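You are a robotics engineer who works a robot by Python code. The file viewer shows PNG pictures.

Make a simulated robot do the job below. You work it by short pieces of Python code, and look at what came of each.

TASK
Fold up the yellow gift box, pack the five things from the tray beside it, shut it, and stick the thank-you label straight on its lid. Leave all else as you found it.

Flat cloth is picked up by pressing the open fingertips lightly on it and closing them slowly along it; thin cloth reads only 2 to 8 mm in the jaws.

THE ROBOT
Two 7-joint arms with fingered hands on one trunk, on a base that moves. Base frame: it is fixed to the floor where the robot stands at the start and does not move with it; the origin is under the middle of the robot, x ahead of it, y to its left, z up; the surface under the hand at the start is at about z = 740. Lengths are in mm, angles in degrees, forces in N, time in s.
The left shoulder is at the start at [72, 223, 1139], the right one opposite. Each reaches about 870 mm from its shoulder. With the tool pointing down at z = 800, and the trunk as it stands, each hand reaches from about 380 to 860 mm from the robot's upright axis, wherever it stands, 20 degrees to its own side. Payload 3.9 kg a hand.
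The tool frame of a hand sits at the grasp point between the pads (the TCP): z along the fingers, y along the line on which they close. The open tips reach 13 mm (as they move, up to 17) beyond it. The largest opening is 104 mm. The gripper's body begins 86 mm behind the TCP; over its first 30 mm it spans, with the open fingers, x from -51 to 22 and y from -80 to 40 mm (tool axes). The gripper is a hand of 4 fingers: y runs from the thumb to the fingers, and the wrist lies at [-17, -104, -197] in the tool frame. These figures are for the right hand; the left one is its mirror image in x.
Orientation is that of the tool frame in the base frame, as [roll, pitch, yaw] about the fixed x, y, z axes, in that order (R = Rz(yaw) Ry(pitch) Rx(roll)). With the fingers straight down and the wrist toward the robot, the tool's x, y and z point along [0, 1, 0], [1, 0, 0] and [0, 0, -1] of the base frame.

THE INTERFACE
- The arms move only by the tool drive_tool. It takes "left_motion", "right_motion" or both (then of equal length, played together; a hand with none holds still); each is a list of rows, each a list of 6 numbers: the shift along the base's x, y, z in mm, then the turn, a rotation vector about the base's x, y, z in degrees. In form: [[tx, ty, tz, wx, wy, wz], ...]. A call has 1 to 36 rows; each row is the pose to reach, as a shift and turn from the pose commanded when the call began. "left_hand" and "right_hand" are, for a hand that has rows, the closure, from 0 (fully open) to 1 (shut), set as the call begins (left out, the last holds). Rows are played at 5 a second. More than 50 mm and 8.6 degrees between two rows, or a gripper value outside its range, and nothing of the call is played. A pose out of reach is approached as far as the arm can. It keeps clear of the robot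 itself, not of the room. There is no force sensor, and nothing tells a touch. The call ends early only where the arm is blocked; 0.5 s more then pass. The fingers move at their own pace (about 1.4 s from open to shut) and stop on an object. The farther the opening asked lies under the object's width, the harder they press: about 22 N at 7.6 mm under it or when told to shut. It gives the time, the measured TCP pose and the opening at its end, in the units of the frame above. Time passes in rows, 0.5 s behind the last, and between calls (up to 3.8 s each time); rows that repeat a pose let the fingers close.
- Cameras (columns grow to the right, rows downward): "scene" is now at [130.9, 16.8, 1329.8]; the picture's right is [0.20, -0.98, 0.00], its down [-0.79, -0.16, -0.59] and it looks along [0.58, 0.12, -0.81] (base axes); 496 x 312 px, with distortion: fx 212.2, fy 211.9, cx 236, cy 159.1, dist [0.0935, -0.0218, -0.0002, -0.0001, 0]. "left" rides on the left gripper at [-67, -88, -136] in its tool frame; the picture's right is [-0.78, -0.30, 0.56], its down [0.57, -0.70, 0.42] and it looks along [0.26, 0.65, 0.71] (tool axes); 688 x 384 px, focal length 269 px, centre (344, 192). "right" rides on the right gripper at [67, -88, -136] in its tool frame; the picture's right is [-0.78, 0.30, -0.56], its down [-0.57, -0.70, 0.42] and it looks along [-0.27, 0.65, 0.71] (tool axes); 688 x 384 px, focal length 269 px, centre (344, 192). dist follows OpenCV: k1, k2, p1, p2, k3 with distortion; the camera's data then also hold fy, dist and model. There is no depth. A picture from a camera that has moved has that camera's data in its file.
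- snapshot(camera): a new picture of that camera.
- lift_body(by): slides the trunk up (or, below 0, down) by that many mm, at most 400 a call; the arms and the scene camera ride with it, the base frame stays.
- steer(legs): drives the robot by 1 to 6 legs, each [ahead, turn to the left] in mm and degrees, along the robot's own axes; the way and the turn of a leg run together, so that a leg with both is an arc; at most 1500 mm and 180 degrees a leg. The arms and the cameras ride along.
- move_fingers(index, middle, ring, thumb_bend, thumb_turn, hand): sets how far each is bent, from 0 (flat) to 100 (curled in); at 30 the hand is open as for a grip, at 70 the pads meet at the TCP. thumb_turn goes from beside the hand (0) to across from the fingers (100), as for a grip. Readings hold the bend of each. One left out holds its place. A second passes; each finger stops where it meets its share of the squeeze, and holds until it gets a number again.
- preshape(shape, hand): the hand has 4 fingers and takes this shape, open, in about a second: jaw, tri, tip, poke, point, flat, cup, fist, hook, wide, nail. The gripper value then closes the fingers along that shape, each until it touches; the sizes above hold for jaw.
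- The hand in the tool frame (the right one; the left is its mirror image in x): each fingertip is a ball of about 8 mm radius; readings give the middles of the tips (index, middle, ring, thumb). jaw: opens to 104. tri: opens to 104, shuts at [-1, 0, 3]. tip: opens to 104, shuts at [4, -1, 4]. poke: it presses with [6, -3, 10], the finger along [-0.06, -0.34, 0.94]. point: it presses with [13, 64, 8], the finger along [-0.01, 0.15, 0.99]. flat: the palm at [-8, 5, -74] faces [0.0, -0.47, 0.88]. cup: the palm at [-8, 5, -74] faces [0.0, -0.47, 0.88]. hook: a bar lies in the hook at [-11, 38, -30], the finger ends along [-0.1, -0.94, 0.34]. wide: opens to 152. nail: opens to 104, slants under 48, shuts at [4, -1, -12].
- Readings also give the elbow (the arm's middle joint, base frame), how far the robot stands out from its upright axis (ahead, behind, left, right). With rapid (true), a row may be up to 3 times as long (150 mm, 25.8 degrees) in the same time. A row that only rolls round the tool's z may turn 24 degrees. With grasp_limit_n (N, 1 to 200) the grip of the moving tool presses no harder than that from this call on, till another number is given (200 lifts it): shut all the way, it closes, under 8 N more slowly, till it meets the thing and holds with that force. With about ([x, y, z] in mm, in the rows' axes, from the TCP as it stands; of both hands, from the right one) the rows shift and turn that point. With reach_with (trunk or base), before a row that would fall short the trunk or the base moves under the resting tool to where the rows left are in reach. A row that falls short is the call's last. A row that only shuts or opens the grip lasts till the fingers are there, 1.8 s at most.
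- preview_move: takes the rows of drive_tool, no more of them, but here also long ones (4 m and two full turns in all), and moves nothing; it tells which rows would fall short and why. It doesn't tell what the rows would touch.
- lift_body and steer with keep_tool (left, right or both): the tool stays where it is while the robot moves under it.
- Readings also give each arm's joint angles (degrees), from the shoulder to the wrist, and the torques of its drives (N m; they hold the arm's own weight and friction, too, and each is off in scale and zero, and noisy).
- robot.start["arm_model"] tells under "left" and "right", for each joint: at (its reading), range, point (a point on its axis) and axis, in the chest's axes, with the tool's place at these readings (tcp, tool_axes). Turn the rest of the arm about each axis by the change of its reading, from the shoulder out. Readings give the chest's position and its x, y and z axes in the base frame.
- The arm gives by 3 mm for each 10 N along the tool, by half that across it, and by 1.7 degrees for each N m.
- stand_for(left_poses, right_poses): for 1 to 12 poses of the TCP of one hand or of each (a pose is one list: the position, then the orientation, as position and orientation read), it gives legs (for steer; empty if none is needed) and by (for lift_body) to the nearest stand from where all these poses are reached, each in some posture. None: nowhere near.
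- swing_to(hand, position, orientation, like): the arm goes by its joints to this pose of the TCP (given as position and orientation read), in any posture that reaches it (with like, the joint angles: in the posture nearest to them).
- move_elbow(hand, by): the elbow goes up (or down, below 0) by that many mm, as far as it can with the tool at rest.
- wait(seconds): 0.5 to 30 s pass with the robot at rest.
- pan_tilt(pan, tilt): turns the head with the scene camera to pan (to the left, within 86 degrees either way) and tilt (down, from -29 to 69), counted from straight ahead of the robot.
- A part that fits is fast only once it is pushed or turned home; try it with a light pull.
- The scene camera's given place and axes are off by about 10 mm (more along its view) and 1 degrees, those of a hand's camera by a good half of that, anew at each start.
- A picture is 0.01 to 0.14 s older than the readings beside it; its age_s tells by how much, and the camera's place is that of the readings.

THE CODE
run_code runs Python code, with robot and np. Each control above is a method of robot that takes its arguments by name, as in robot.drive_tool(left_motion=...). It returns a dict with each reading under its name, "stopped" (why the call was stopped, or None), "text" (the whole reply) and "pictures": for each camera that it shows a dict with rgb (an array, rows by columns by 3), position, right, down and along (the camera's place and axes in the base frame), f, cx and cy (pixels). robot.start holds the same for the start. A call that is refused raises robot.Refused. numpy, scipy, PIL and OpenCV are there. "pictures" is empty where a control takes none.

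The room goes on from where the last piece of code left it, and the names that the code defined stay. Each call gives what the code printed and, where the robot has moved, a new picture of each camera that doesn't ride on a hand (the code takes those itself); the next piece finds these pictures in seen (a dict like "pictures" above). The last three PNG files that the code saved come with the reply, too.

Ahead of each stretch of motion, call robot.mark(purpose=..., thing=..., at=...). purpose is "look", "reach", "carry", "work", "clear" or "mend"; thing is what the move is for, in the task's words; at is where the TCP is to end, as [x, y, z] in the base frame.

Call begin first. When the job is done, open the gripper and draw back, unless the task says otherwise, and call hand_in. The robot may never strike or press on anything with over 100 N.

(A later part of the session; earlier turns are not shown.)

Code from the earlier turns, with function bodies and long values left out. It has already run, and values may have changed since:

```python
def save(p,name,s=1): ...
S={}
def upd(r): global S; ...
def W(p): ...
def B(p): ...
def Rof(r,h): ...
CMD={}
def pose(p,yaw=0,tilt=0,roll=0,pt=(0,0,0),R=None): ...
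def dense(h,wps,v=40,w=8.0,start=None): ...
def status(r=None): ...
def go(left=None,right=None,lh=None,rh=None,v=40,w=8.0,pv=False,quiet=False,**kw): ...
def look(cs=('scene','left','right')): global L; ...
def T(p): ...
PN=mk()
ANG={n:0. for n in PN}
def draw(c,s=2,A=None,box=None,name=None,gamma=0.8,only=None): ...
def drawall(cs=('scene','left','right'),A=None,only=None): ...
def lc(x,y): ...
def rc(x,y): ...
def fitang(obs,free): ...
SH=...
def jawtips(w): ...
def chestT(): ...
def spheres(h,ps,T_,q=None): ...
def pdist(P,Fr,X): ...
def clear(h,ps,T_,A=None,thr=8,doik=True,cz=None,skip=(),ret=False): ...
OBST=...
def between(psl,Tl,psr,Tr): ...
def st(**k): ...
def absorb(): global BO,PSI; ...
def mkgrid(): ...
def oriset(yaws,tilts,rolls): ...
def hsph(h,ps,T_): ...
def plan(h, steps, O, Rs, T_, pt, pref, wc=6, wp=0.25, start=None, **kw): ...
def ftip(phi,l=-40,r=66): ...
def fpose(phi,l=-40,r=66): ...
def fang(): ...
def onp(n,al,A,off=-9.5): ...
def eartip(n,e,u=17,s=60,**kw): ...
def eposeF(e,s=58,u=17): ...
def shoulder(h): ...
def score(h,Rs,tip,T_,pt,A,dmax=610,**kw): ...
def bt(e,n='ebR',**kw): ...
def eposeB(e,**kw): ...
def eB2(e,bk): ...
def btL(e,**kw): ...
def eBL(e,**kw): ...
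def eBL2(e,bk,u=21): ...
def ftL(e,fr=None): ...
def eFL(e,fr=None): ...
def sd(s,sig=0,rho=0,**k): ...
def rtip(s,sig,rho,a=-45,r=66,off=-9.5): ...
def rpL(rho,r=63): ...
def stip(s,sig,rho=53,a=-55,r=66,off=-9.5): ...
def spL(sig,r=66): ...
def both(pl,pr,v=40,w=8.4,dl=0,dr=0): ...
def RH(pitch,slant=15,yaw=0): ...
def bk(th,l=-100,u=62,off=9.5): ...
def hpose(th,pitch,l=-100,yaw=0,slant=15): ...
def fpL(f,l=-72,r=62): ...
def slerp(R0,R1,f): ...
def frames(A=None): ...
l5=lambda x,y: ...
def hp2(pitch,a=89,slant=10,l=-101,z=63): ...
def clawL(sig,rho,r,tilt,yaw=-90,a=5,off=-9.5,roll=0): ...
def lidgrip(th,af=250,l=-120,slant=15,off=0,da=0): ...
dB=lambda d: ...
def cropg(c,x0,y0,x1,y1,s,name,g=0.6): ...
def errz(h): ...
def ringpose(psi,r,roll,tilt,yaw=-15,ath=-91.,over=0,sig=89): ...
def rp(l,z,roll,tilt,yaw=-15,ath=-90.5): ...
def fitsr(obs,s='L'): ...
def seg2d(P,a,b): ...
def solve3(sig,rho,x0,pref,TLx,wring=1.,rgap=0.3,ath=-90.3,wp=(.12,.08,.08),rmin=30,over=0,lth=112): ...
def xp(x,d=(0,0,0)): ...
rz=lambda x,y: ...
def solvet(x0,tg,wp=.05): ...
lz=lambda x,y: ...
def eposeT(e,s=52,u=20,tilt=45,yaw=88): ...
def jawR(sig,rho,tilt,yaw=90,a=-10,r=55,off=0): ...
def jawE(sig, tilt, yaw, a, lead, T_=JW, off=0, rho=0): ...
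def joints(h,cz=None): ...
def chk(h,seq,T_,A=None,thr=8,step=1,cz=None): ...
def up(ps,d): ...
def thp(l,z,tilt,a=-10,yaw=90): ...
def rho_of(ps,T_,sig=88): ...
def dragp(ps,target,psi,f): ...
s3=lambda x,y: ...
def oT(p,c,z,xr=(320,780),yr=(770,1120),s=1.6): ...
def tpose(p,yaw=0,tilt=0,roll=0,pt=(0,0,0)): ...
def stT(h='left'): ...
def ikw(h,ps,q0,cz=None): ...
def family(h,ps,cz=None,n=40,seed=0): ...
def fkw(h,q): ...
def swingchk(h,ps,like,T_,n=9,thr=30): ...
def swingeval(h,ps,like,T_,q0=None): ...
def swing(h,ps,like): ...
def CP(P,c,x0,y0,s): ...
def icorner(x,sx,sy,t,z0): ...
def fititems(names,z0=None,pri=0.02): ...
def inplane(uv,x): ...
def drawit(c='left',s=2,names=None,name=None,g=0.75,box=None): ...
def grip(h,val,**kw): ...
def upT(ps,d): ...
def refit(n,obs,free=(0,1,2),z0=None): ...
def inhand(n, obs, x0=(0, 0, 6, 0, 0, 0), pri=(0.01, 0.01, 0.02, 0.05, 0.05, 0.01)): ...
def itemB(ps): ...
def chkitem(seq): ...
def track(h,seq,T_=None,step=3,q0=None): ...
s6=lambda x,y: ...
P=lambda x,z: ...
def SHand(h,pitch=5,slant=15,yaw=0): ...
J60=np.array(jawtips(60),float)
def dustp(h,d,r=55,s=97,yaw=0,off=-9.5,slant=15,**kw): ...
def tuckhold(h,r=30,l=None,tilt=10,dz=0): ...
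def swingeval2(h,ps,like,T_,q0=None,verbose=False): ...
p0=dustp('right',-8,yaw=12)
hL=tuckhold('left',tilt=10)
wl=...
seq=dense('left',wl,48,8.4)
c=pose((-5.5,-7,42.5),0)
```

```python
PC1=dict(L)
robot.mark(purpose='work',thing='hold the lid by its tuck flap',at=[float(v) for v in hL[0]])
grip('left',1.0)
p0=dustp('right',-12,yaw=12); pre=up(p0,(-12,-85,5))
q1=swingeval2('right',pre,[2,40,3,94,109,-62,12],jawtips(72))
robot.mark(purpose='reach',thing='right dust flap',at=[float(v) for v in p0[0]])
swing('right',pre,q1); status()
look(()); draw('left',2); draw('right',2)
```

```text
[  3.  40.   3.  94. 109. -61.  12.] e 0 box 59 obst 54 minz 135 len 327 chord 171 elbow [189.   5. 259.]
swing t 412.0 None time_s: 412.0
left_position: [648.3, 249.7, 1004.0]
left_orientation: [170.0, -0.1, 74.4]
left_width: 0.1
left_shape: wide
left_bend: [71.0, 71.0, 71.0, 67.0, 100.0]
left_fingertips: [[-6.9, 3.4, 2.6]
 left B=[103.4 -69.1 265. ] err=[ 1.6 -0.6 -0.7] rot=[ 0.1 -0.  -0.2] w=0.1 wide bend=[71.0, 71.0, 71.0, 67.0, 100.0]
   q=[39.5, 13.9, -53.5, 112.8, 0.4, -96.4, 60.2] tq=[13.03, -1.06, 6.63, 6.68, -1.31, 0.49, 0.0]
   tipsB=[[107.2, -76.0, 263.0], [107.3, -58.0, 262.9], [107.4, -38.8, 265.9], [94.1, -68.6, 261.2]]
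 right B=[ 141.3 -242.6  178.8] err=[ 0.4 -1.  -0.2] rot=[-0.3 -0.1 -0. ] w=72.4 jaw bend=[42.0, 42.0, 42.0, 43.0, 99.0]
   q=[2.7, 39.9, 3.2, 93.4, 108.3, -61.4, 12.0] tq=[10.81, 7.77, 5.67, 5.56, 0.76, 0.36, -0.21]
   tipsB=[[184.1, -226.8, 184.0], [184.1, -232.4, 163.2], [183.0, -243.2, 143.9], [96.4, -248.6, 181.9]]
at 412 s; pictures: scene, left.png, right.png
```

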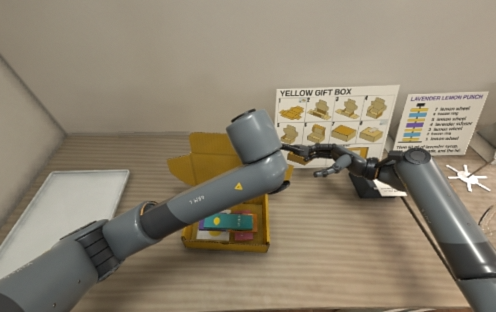

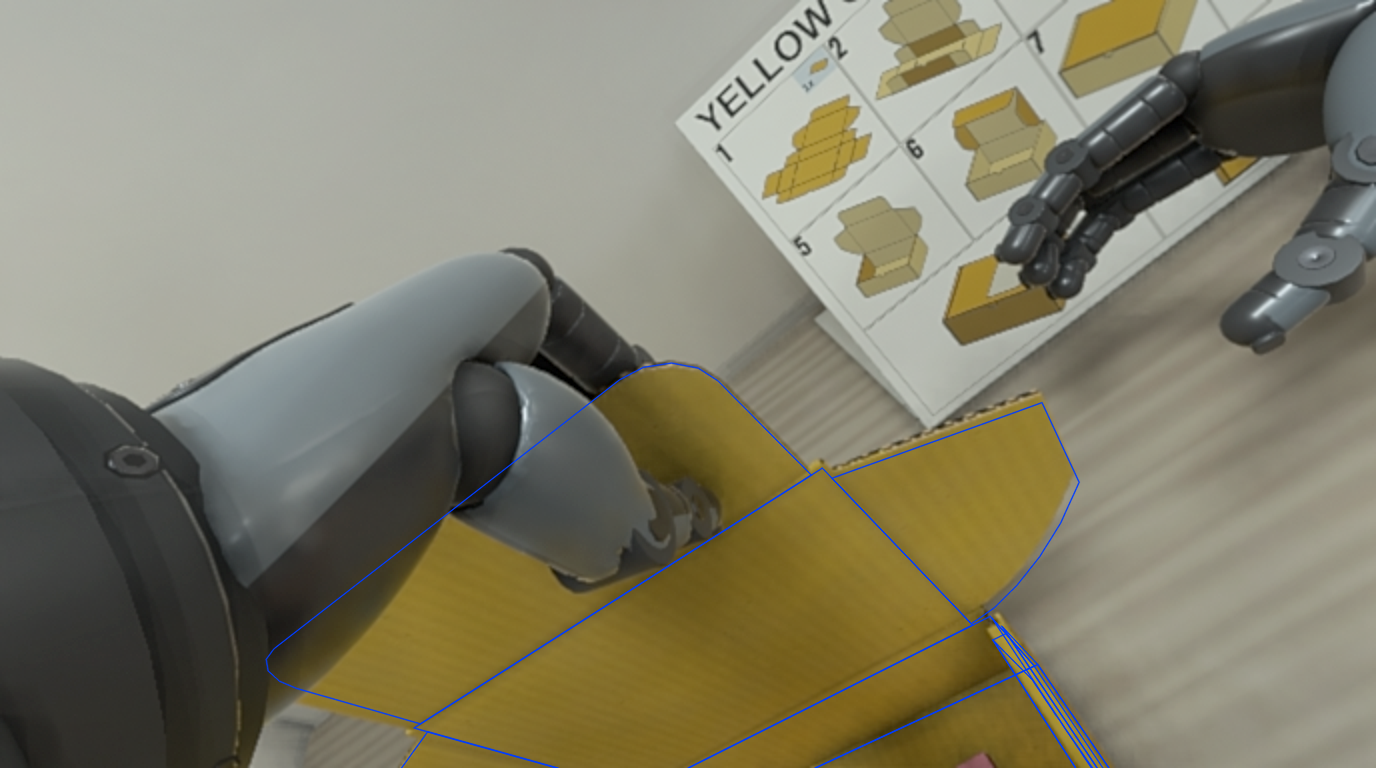

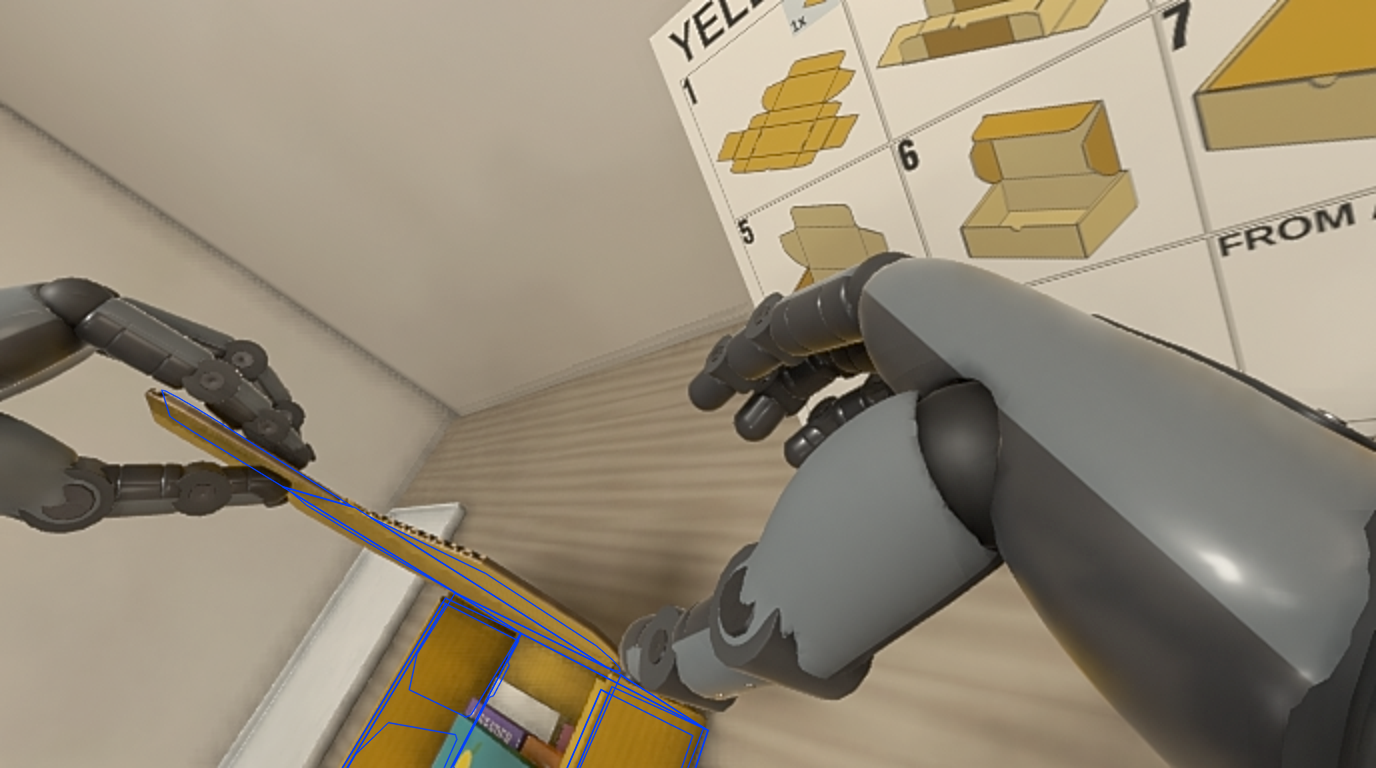

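```python
fitang([(lc(1038,395),'dustR',(281,-179)),(lc(1074,477),'dustR',(226,-179)),(lc(820,463),'lid',(312,-108)),(lc(408,730),'lid',(312,108)),(lc(993,617),'back',(158,-118)),(rc(483,556),'dustR',(281,-179)),(rc(443,598),'sideL',(79,201)),(rc(706,722),'sideR',(79,-121))],['da','dl','dpsi','back'])
absorb(); TRr=np.array(S['right_fingertips']); print(TRr)
def dustp(h,d,r=55,s=97,yaw=0,off=-9.5,slant=15,pt=None,**kw):
    n='dustR' if h=='right' else 'dustL'; sg=-1 if h=='right' else 1
    return pose(onp(n,(158+s,sg*(108.5+r)),st(**{n:d},**kw),off),R=SHand(h,5,slant,yaw),pt=S[h+'_fingertips'][3] if pt is None else pt)
DS=[(-14,12),(0,12),(15,11),(30,9),(50,6),(70,3),(95,0),(120,-2),(145,-5),(165,-8)]
curL=(np.array(S['left_position']),Rof(S,'left'))
for d,yw in DS:
    ps=dustp('right',d,yaw=yw); print(d,B(ps[0]).round(),clear('right',ps,TRr,st(dustR=max(d,0)),thr=10,doik=False),between(curL,SH['shut'],ps,TRr))
go(right=[dustp('right',d,yaw=yw) for d,yw in DS],pv=True)
```

```text
{'da': 0.0, 'dl': -1.4, 'dpsi': 0.9, 'back': 85.2} res px [-1.4  0.9 -0.5 -0.3 -0.9  0.8  2.7  0.4 -2.7 -2.4  3.6  4.3  0.4  0.9
  1.   1.9]
box T [506.1 426.9 739. ] -5.5
[[ 10.5  44.5   4. ]
 [-11.   45.2   4.2]
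 [-32.5  43.6  -0.6]
 [  0.1 -45.3   3.5]]
-14 [ 162. -155.  173.]  hands indexT/thumbT:105
0 [ 149. -159.  174.] dustR-thumbT:-0 dustR-thumbP:1 hands indexT/thumbT:107
15 [ 134. -160.  176.] dustR-thumbT:0 dustR-thumbP:6 hands indexT/thumbT:108
30 [ 120. -158.  177.] dustR-thumbT:-0 dustR-thumbP:9 hands indexT/indexT:102
50 [ 104. -151.  178.] dustR-thumbT:-0 hands indexT/indexT:92
70 [  91. -138.  179.] dustR-thumbT:0 hands indexT/indexT:82
95 [  84. -117.  180.] dustR-thumbT:0 hands indexT/indexT:71
120 [ 87. -95. 180.] dustR-thumbT:0 hands indexT/indexT:66
145 [100. -77. 178.] dustR-thumbT:-0 hands thumbT/thumbP:68
165 [115. -68. 177.] lid+thumbB:7 dustR-thumbT:0 dustR-thumbB:7 hands cam/forearm:58
12 rows: every row is in reach
right fingertips at the last pose, as now bent (base frame): [[705.0, 237.0, 922.0], [702.0, 232.0, 901.0], [696.0, 224.0, 881.0], [621.0, 268.0, 919.0]]
at 412 s; pictures: scene
```

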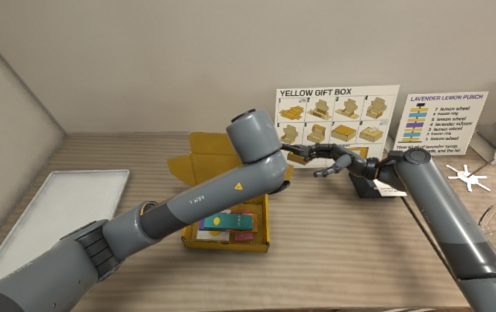

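```python
import inspect
print(ANG); print(PN); print(DS)
status()
```

```text
{'floor': 0.0, 'front': 84.3251734612165, 'back': 85.15070592489818, 'lid': 0.0, 'tuck': 0.0, 'efL': 90.0, 'ebL': 90.0, 'sideL': 90.0, 'brL': 90.0, 'roL': 90.0, 'dustL': 0.0, 'efR': 90.0, 'ebR': 90.0, 'sideR': 90, 'brR': 90.0, 'roR': 90.0, 'dustR': 0.0, 'da': 0.0, 'dl': 0.0, 'dpsi': 0.0, 'droll': 0.0, 'dz': 0.0}
{'floor': {'par': None, 'poly': array([[ -79.632, -120.96 ,    0.   ],
       [ -79.632,  120.96 ,    0.   ],
       [  79.632,  120.96 ,    0.   ],
       [  79.632, -120.96 ,    0.   ]]), 'hp': array([79.632,  0.   ,  0.   ]), 'hd': array([-1.,  0.,  0.])}, 'front': {'par': 'floor', 'poly': array([[ -79.632, -118.944,    0.   ],
       [ -79.632,  118.944,    0.   ],
       [-159.264,  118.944,    0.   ],
       [-159.264,   10.08 ,    0.   ],
       [-149.184,    0.   ,    0.   ],
       [-159.264,  -10.08 ,    0.   ],
       [-159.264, -118.944,    0.   ]]), 'hp': array([-79.632,   0.   ,   0.   ]), 'hd': array([-1.,  0.,  0.])}, 'back': {'par': 'floor', 'poly': array([[  79.632, -118.944,    0.   ],
       [  79.632,  118.944,    0.   ],
       [ 159.264,  118.944,    0.   ],
       [ 159.264, -118.944,    0.   ]]), 'hp': array([79.632,  0.   ,  0.   ]), 'hd': array([1., 0., 0.])}, 'lid': {'par': 'back', 'poly': array([[ 159.264, -109.368,    0.   ],
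       [ 159.264,  109.368,    0.   ],
       [ 314.496,  109.368,    0.   ],
       [ 314.496, -109.368,    0.   ]]), 'hp': array([159.264,   0.   ,   0.   ]), 'hd': array([1., 0., 0.])}, 'tuck': {'par': 'lid', 'poly': array([[ 314.496     ,  104.832     ,    0.        ],
       [ 369.936     ,  104.832     ,    0.        ],
       [ 377.48806892,  103.36402651,    0.        ],
       [ 384.19127271,   98.92727271,    0.        ],
       [ 388.62802651,   92.22406892,    0.        ],
       [ 390.096     ,   84.672     ,    0.        ],
       [ 390.096     ,  -84.672     ,    0.        ],
       [ 388.62802651,  -92.22406892,    0.        ],
       [ 384.19127271,  -98.92727271,    0.        ],
       [ 377.48806892, -103.36402651,    0.        ],
       [ 369.936     , -104.832     ,    0.        ],
       [ 314.496     , -104.832     ,    0.        ]]), 'hp': array([314.496,   0.   ,   0.   ]), 'hd': array([1., 0., 0.])}, 'efL': {'par': 'front', 'poly': array([[ -81.648,  118.944,    0.   ],
       [ -81.648,  189.504,    0.   ],
       [ -84.672,  192.528,    0.   ],
       [-142.128,  192.528,    0.   ],
       [-154.224,  169.344,    0.   ],
       [-157.248,  118.944,    0.   ]]), 'hp': array([  0.   , 118.944,   0.   ]), 'hd': array([0., 1., 0.])}, 'ebL': {'par': 'back', 'poly': array([[ 81.648, 118.944,   0.   ],
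       [ 81.648, 189.504,   0.   ],
       [ 84.672, 192.528,   0.   ],
       [142.128, 192.528,   0.   ],
       [154.224, 169.344,   0.   ],
       [157.248, 118.944,   0.   ]]), 'hp': array([  0.   , 118.944,   0.   ]), 'hd': array([0., 1., 0.])}, 'sideL': {'par': 'floor', 'poly': array([[-79.632, 120.96 ,   0.   ],
       [-79.632, 202.608,   0.   ],
       [ 79.632, 202.608,   0.   ],
       [ 79.632, 120.96 ,   0.   ]]), 'hp': array([  0.  , 120.96,   0.  ]), 'hd': array([0., 1., 0.])}, 'brL': {'par': 'sideL', 'poly': array([[-76.104, 202.608,   0.   ],
       [-76.104, 209.664,   0.   ],
       [ 76.104, 209.664,   0.   ],
       [ 76.104, 202.608,   0.   ]]), 'hp': array([  0.   , 202.608,   0.   ]), 'hd': array([0., 1., 0.])}, 'roL': {'par': 'brL', 'poly': array([[-76.104, 209.664,   0.   ],
       [-73.584, 288.288,   0.   ],
       [-55.44 , 288.288,   0.   ],
       [-53.424, 291.312,   0.   ],
       [-28.224, 291.312,   0.   ],
       [-26.208, 288.288,   0.   ],
       [ 26.208, 288.288,   0.   ],
       [ 28.224, 291.312,   0.   ],
       [ 53.424, 291.312,   0.   ],
       [ 55.44 , 288.288,   0.   ],
       [ 73.584, 288.288,   0.   ],
       [ 76.104, 209.664,   0.   ]]), 'hp': array([  0.   , 209.664,   0.   ]), 'hd': array([0., 1., 0.])}, 'dustL': {'par': 'lid', 'poly': array([[161.28 , 109.368,   0.   ],
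       [165.312, 122.976,   0.   ],
       [175.392, 138.096,   0.   ],
       [189.504, 153.216,   0.   ],
       [206.64 , 167.328,   0.   ],
       [227.808, 180.432,   0.   ],
       [283.248, 180.432,   0.   ],
       [307.44 , 109.368,   0.   ]]), 'hp': array([  0.   , 109.368,   0.   ]), 'hd': array([0., 1., 0.])}, 'efR': {'par': 'front', 'poly': array([[ -81.648, -118.944,    0.   ],
       [ -81.648, -189.504,    0.   ],
       [ -84.672, -192.528,    0.   ],
       [-142.128, -192.528,    0.   ],
       [-154.224, -169.344,    0.   ],
       [-157.248, -118.944,    0.   ]]), 'hp': array([   0.   , -118.944,    0.   ]), 'hd': array([ 0., -1.,  0.])}, 'ebR': {'par': 'back', 'poly': array([[  81.648, -118.944,    0.   ],
       [  81.648, -189.504,    0.   ],
       [  84.672, -192.528,    0.   ],
       [ 142.128, -192.528,    0.   ],
       [ 154.224, -169.344,    0.   ],
       [ 157.248, -118.944,    0.   ]]), 'hp': array([   0.   , -118.944,    0.   ]), 'hd': array([ 0., -1.,  0.])}, 'sideR': {'par': 'floor', 'poly': array([[ -79.632, -120.96 ,    0.   ],
       [ -79.632, -202.608,    0.   ],
       [  79.632, -202.608,    0.   ],
       [  79.632, -120.96 ,    0.   ]]), 'hp': array([   0.  , -120.96,    0.  ]), 'hd': array([ 0., -1.,  0.])}, 'brR': {'par': 'sideR', 'poly': array([[ -76.104, -202.608,    0.   ],
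       [ -76.104, -209.664,    0.   ],
       [  76.104, -209.664,    0.   ],
       [  76.104, -202.608,    0.   ]]), 'hp': array([   0.   , -202.608,    0.   ]), 'hd': array([ 0., -1.,  0.])}, 'roR': {'par': 'brR', 'poly': array([[ -76.104, -209.664,    0.   ],
       [ -73.584, -288.288,    0.   ],
       [ -55.44 , -288.288,    0.   ],
       [ -53.424, -291.312,    0.   ],
       [ -28.224, -291.312,    0.   ],
       [ -26.208, -288.288,    0.   ],
       [  26.208, -288.288,    0.   ],
       [  28.224, -291.312,    0.   ],
       [  53.424, -291.312,    0.   ],
       [  55.44 , -288.288,    0.   ],
       [  73.584, -288.288,    0.   ],
       [  76.104, -209.664,    0.   ]]), 'hp': array([   0.   , -209.664,    0.   ]), 'hd': array([ 0., -1.,  0.])}, 'dustR': {'par': 'lid', 'poly': array([[ 161.28 , -109.368,    0.   ],
       [ 165.312, -122.976,    0.   ],
       [ 175.392, -138.096,    0.   ],
       [ 189.504, -153.216,    0.   ],
       [ 206.64 , -167.328,    0.   ],
       [ 227.808, -180.432,    0.   ],
       [ 283.248, -180.432,    0.   ],
       [ 307.44 , -109.368,    0.   ]]), 'hp': array([   0.   , -109.368,    0.   ]), 'hd': array([ 0., -1.,  0.])}}
[(-14, 12), (0, 12), (15, 11), (30, 9), (50, 6), (70, 3), (95, 0), (120, -2), (145, -5), (165, -8)]
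 left B=[102.3 -69.3 265. ] err=[ 1.6 -0.6 -0.7] rot=[ 0.1 -0.  -0.2] w=0.1 wide bend=[71.0, 71.0, 71.0, 67.0, 100.0]
   q=[39.5, 13.9, -53.5, 112.8, 0.4, -96.4, 60.2] tq=[13.03, -1.06, 6.63, 6.68, -1.31, 0.49, 0.0]
   tipsB=[[106.0, -76.3, 263.0], [106.4, -58.3, 262.9], [106.8, -39.1, 265.9], [93.1, -68.7, 261.2]]
 right B=[ 137.5 -243.4  178.8] err=[ 0.3 -1.  -0.2] rot=[-0.3 -0.1 -0. ] w=72.4 jaw bend=[42.0, 42.0, 42.0, 43.0, 99.0]
   q=[2.7, 39.9, 3.2, 93.4, 108.3, -61.4, 12.0] tq=[10.81, 7.77, 5.67, 5.56, 0.76, 0.36, -0.21]
   tipsB=[[180.5, -228.2, 184.0], [180.5, -233.8, 163.2], [179.2, -244.6, 143.9], [92.5, -248.7, 181.9]]
at 412 s; pictures: none, as the robot has not moved
```

```python
look(['scene','left','right'])
drawall()
```

```text
at 412 s; pictures: scene.png, left.png, right.png
```

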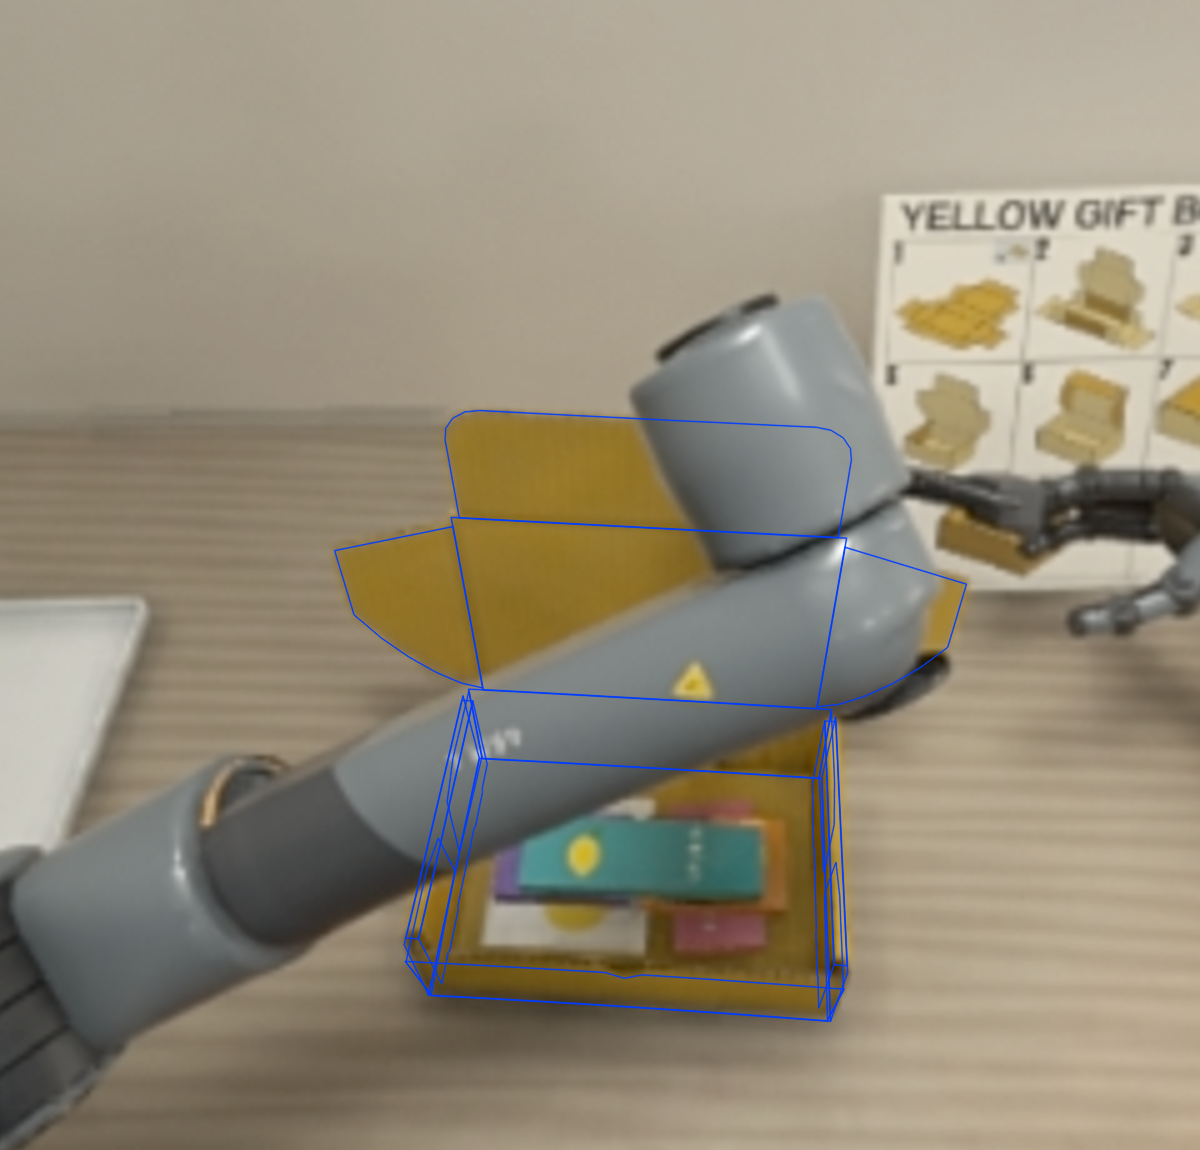

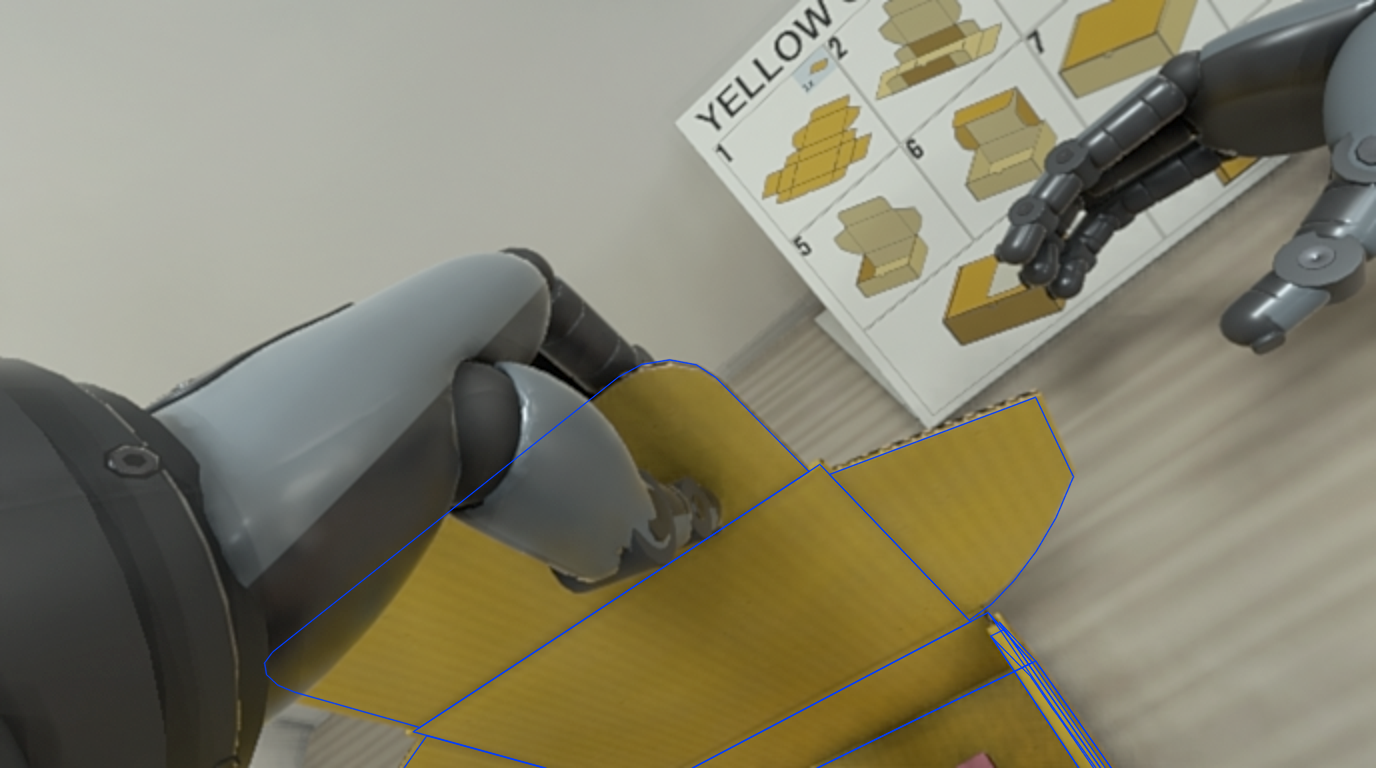

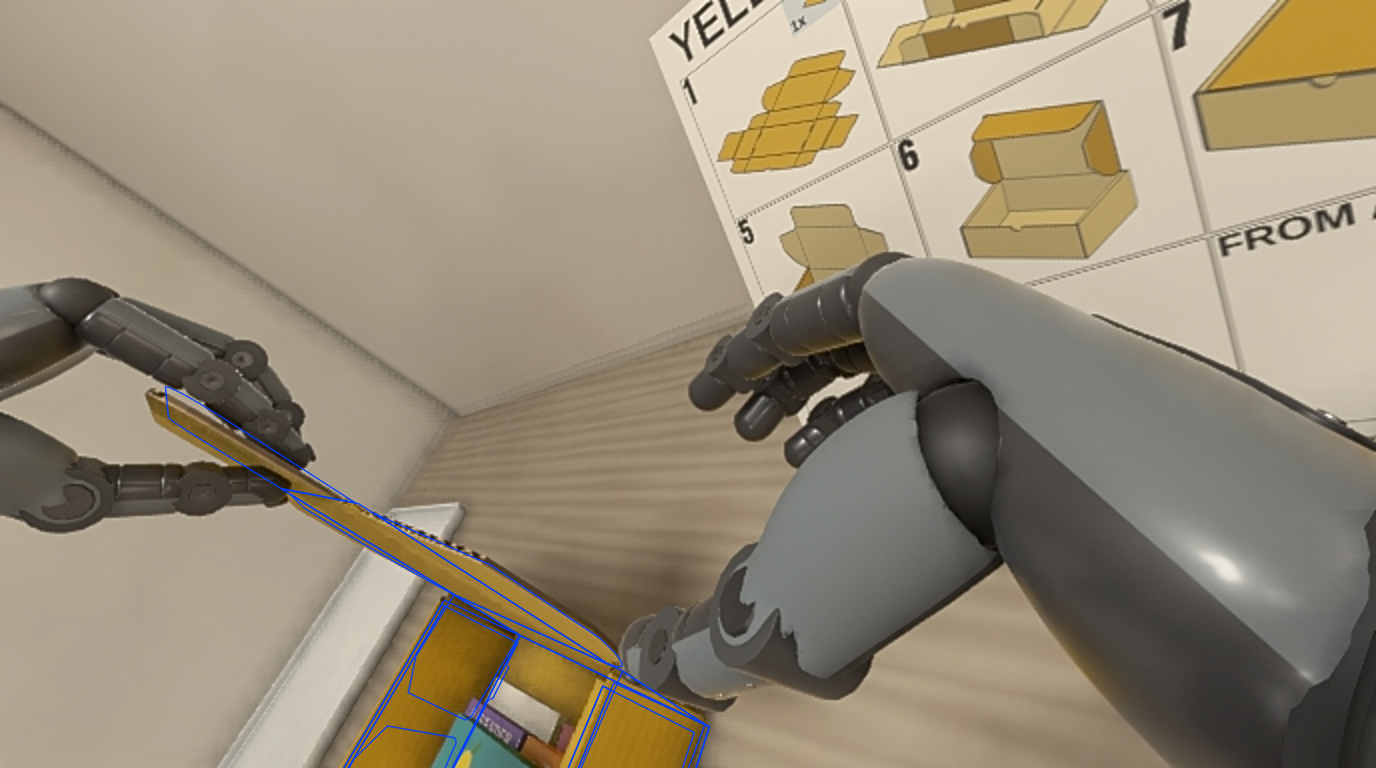

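```python
p0=dustp('right',-14,yaw=12)
print(B(p0[0]).round(1), B(CMD['right'][0]).round(1), S['right_fingertips'])
Tr=S['right_fingertips']
mid=(W((B(p0[0])[0]+2,B(CMD['right'][0])[1]+5,B(p0[0])[2])),p0[1])
seq=dense('right',[mid,p0],v=30)
chk('right',seq,Tr,thr=10)
for d,yw in DS:
    ps=dustp('right',d,yaw=yw); print(d,B(ps[0]).round(),clear('right',ps,Tr,st(dustR=d),thr=6,doik=False),between(CMD['left'],S['left_fingertips'],ps,Tr))
```

```text
[ 162.1 -154.8  173.2] [ 137.2 -242.3  179. ] [[10.5, 44.5, 4.0], [-11.0, 45.2, 4.2], [-32.5, 43.6, -0.6], [0.1, -45.3, 3.5]]
-14 [ 162. -155.  173.] dustR-thumbP:-3 dustR-thumbT:-3 hands ringT/thumbT:94
0 [ 149. -159.  174.] dustR-thumbT:-0 dustR-thumbP:1 hands ringT/thumbT:95
15 [ 134. -160.  176.] dustR-thumbT:0 dustR-thumbP:6 hands ringT/thumbT:95
30 [ 120. -158.  177.] dustR-thumbT:-0 hands ringT/thumbT:95
50 [ 104. -151.  178.] dustR-thumbT:-0 hands ringT/indexT:86
70 [  91. -138.  179.] dustR-thumbT:0 hands ringT/indexT:77
95 [  84. -117.  180.] dustR-thumbT:0 hands ringT/indexT:70
120 [ 87. -95. 180.] dustR-thumbT:0 hands ringT/indexP:68
145 [100. -77. 178.] dustR-thumbT:-0 hands ringT/thumbB:61
165 [115. -68. 177.] dustR-thumbT:0 hands ringT/thumbB:53
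at 412 s; pictures: none, as the robot has not moved
```

```python
robot.mark(purpose='reach',thing='right dust flap of the gift box',at=p0[0].tolist())
dn=(hL[0]+np.array([-0.5,0,-6.]),hL[1])
sl,sr=both([(dn[0],dn[1],2)],[mid,p0],v=30)
go(left=sl,right=sr,v=50,w=8.55)
print(errz('left').round(1))
look(['scene','left','right']); drawall()
```

```text
t 413.8 rows 4 chest z 1218.0
 left B=[100.  -70.7 262.3] err=[-0.3 -1.8  2.6] rot=[-0.  -0.2 -0.2] w=0.2 wide bend=[71.0, 71.0, 71.0, 67.0, 100.0]
   q=[39.2, 14.0, -53.8, 112.9, 0.0, -96.2, 60.4] tq=[10.27, -0.26, 4.83, 4.34, -0.3, -0.24, -0.09]
   tipsB=[[103.7, -77.6, 260.3], [104.0, -59.6, 260.1], [104.5, -40.4, 263.2], [90.7, -70.0, 258.5]]
 right B=[ 161.8 -157.7  172.7] err=[-0.3 -2.9 -0.5] rot=[0.2 0.  0.1] w=72.4 jaw bend=[42.0, 42.0, 42.0, 43.0, 99.0]
   q=[9.5, 34.2, -5.9, 92.8, 100.6, -54.5, 16.5] tq=[12.95, 4.89, 4.63, 6.27, 0.57, 0.5, -0.26]
   tipsB=[[204.5, -141.8, 177.9], [204.6, -147.2, 157.1], [203.5, -157.8, 137.8], [116.9, -163.8, 175.8]]
[-0.3 -1.8  2.6]
at 414 s; pictures: scene, scene.png, left.png, right.png
```

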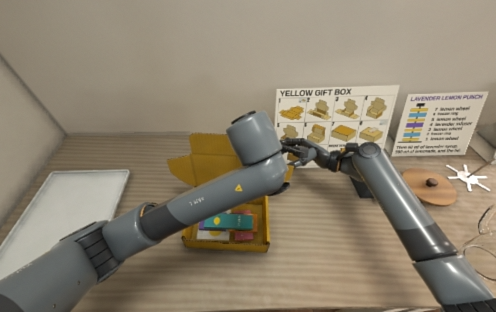

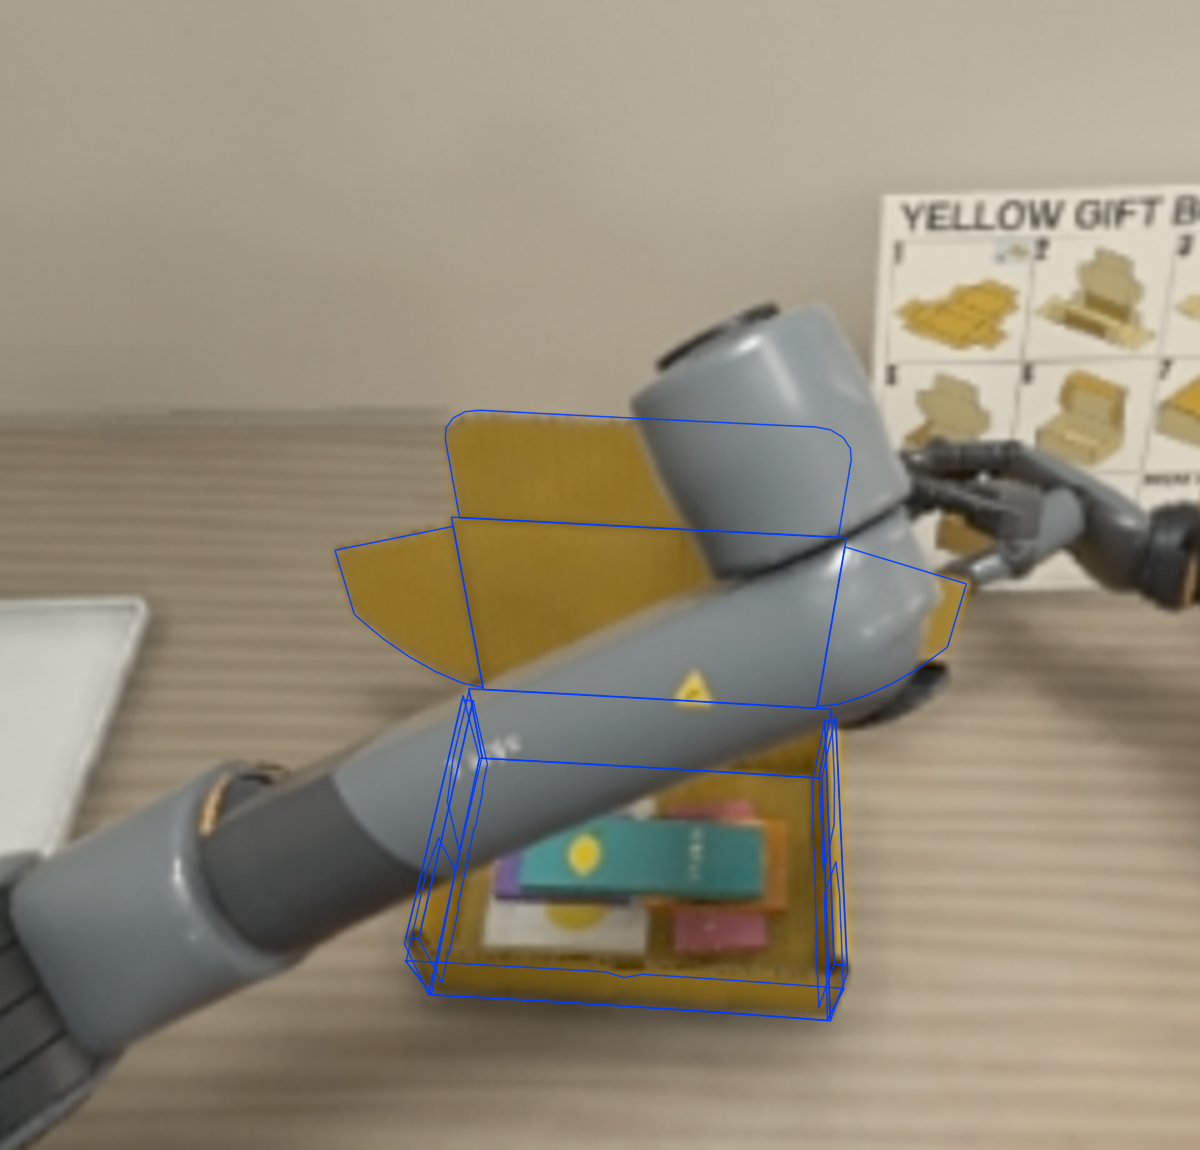

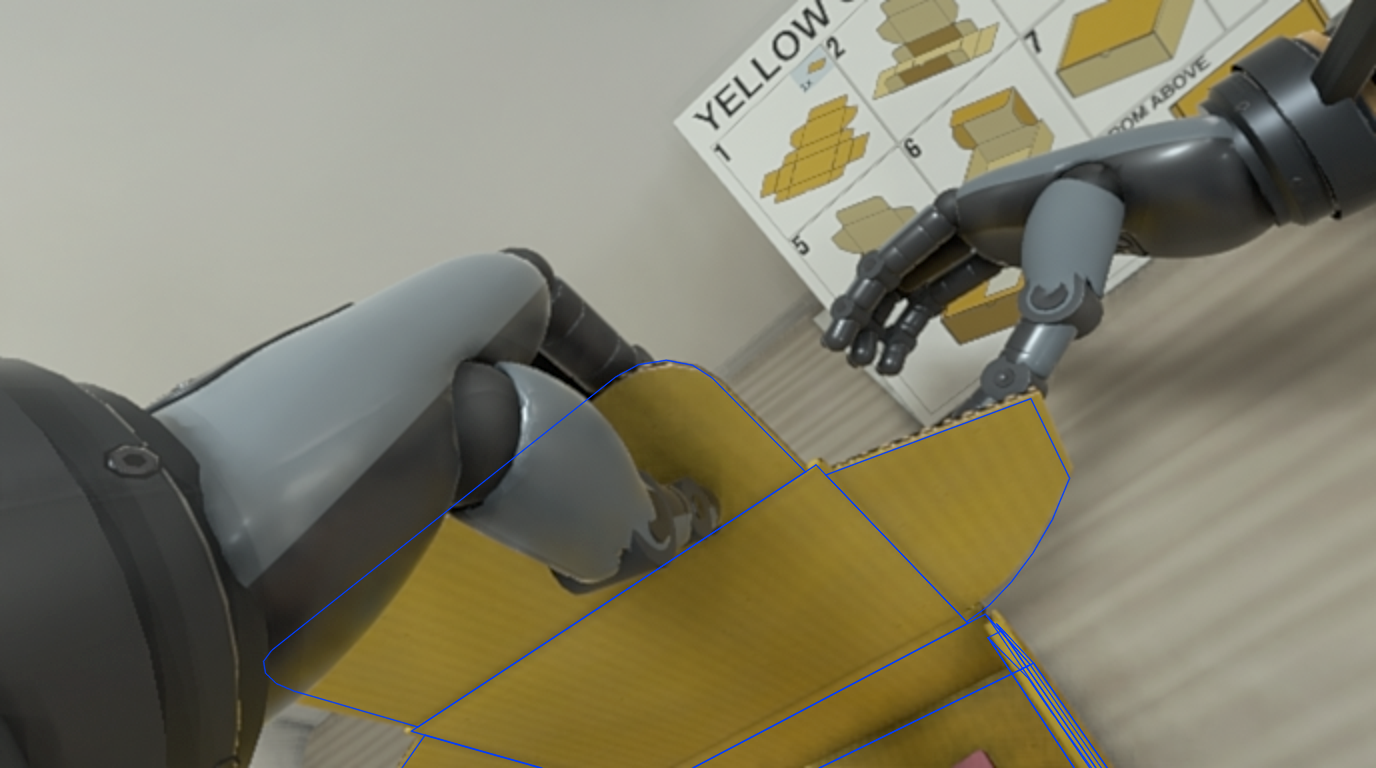

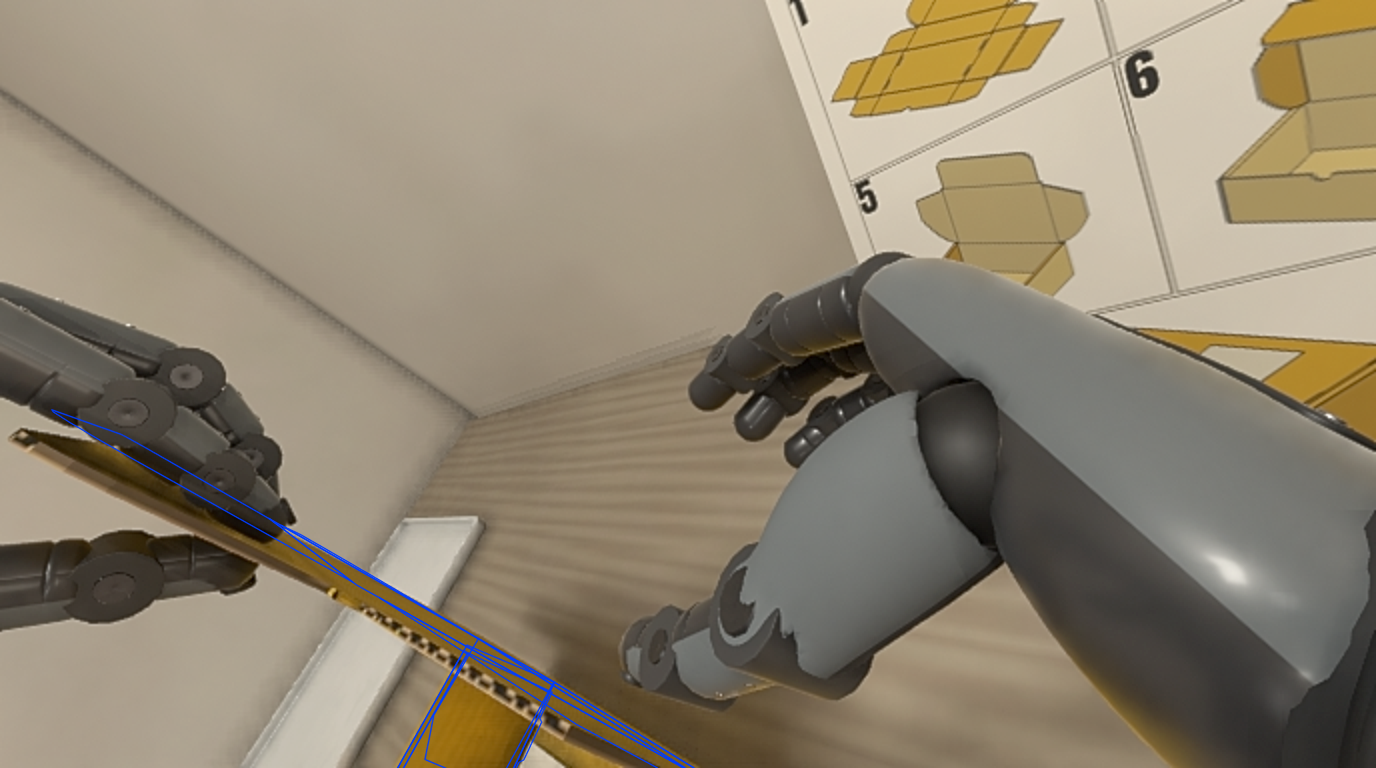

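```python
robot.mark(purpose='work',thing='right dust flap of the gift box',at=dustp('right',165,yaw=-8)[0].tolist())
ptR=np.array(S['right_fingertips'][3])
seq=[dustp('right',d,yaw=yw,pt=ptR) for d,yw in [(-2,12),(6,12),(15,11),(26,10),(38,8),(50,6)]]
dn2=(dn[0]+np.array([0,0,-2.]),dn[1])
sl,sr=both([(dn2[0],dn2[1],2)],seq,v=30)
go(left=sl,right=sr,v=50,w=8.55)
look(['scene','left','right']); drawall(A=st(dustR=50))
```

```text
t 415.5 rows 6 chest z 1218.1
 left B=[ 99.5 -70.6 262.2] err=[-0.8 -1.7  4.5] rot=[-0.  -0.2 -0.2] w=0.3 wide bend=[71.0, 71.0, 71.0, 67.0, 100.0]
   q=[39.0, 14.1, -53.8, 113.0, -0.1, -96.1, 60.4] tq=[9.32, 1.04, 5.07, 3.49, -0.14, -0.43, -0.14]
   tipsB=[[103.1, -77.6, 260.2], [103.5, -59.6, 260.0], [103.9, -40.4, 263.1], [90.2, -69.9, 258.4]]
 right B=[ 105.2 -152.4  177.5] err=[ 1.5 -1.4 -0.7] rot=[-0.2 -0.4  0.1] w=73.5 jaw bend=[42.0, 42.0, 42.0, 42.0, 99.0]
   q=[-5.2, 35.8, -5.6, 111.3, 93.2, -44.7, 24.9] tq=[8.88, 3.66, 3.7, 6.86, 0.6, 0.16, -0.27]
   tipsB=[[149.4, -141.0, 182.9], [149.0, -146.5, 162.2], [146.9, -157.1, 142.9], [60.0, -154.3, 179.8]]
at 416 s; pictures: scene, scene.png, left.png, right.png
```

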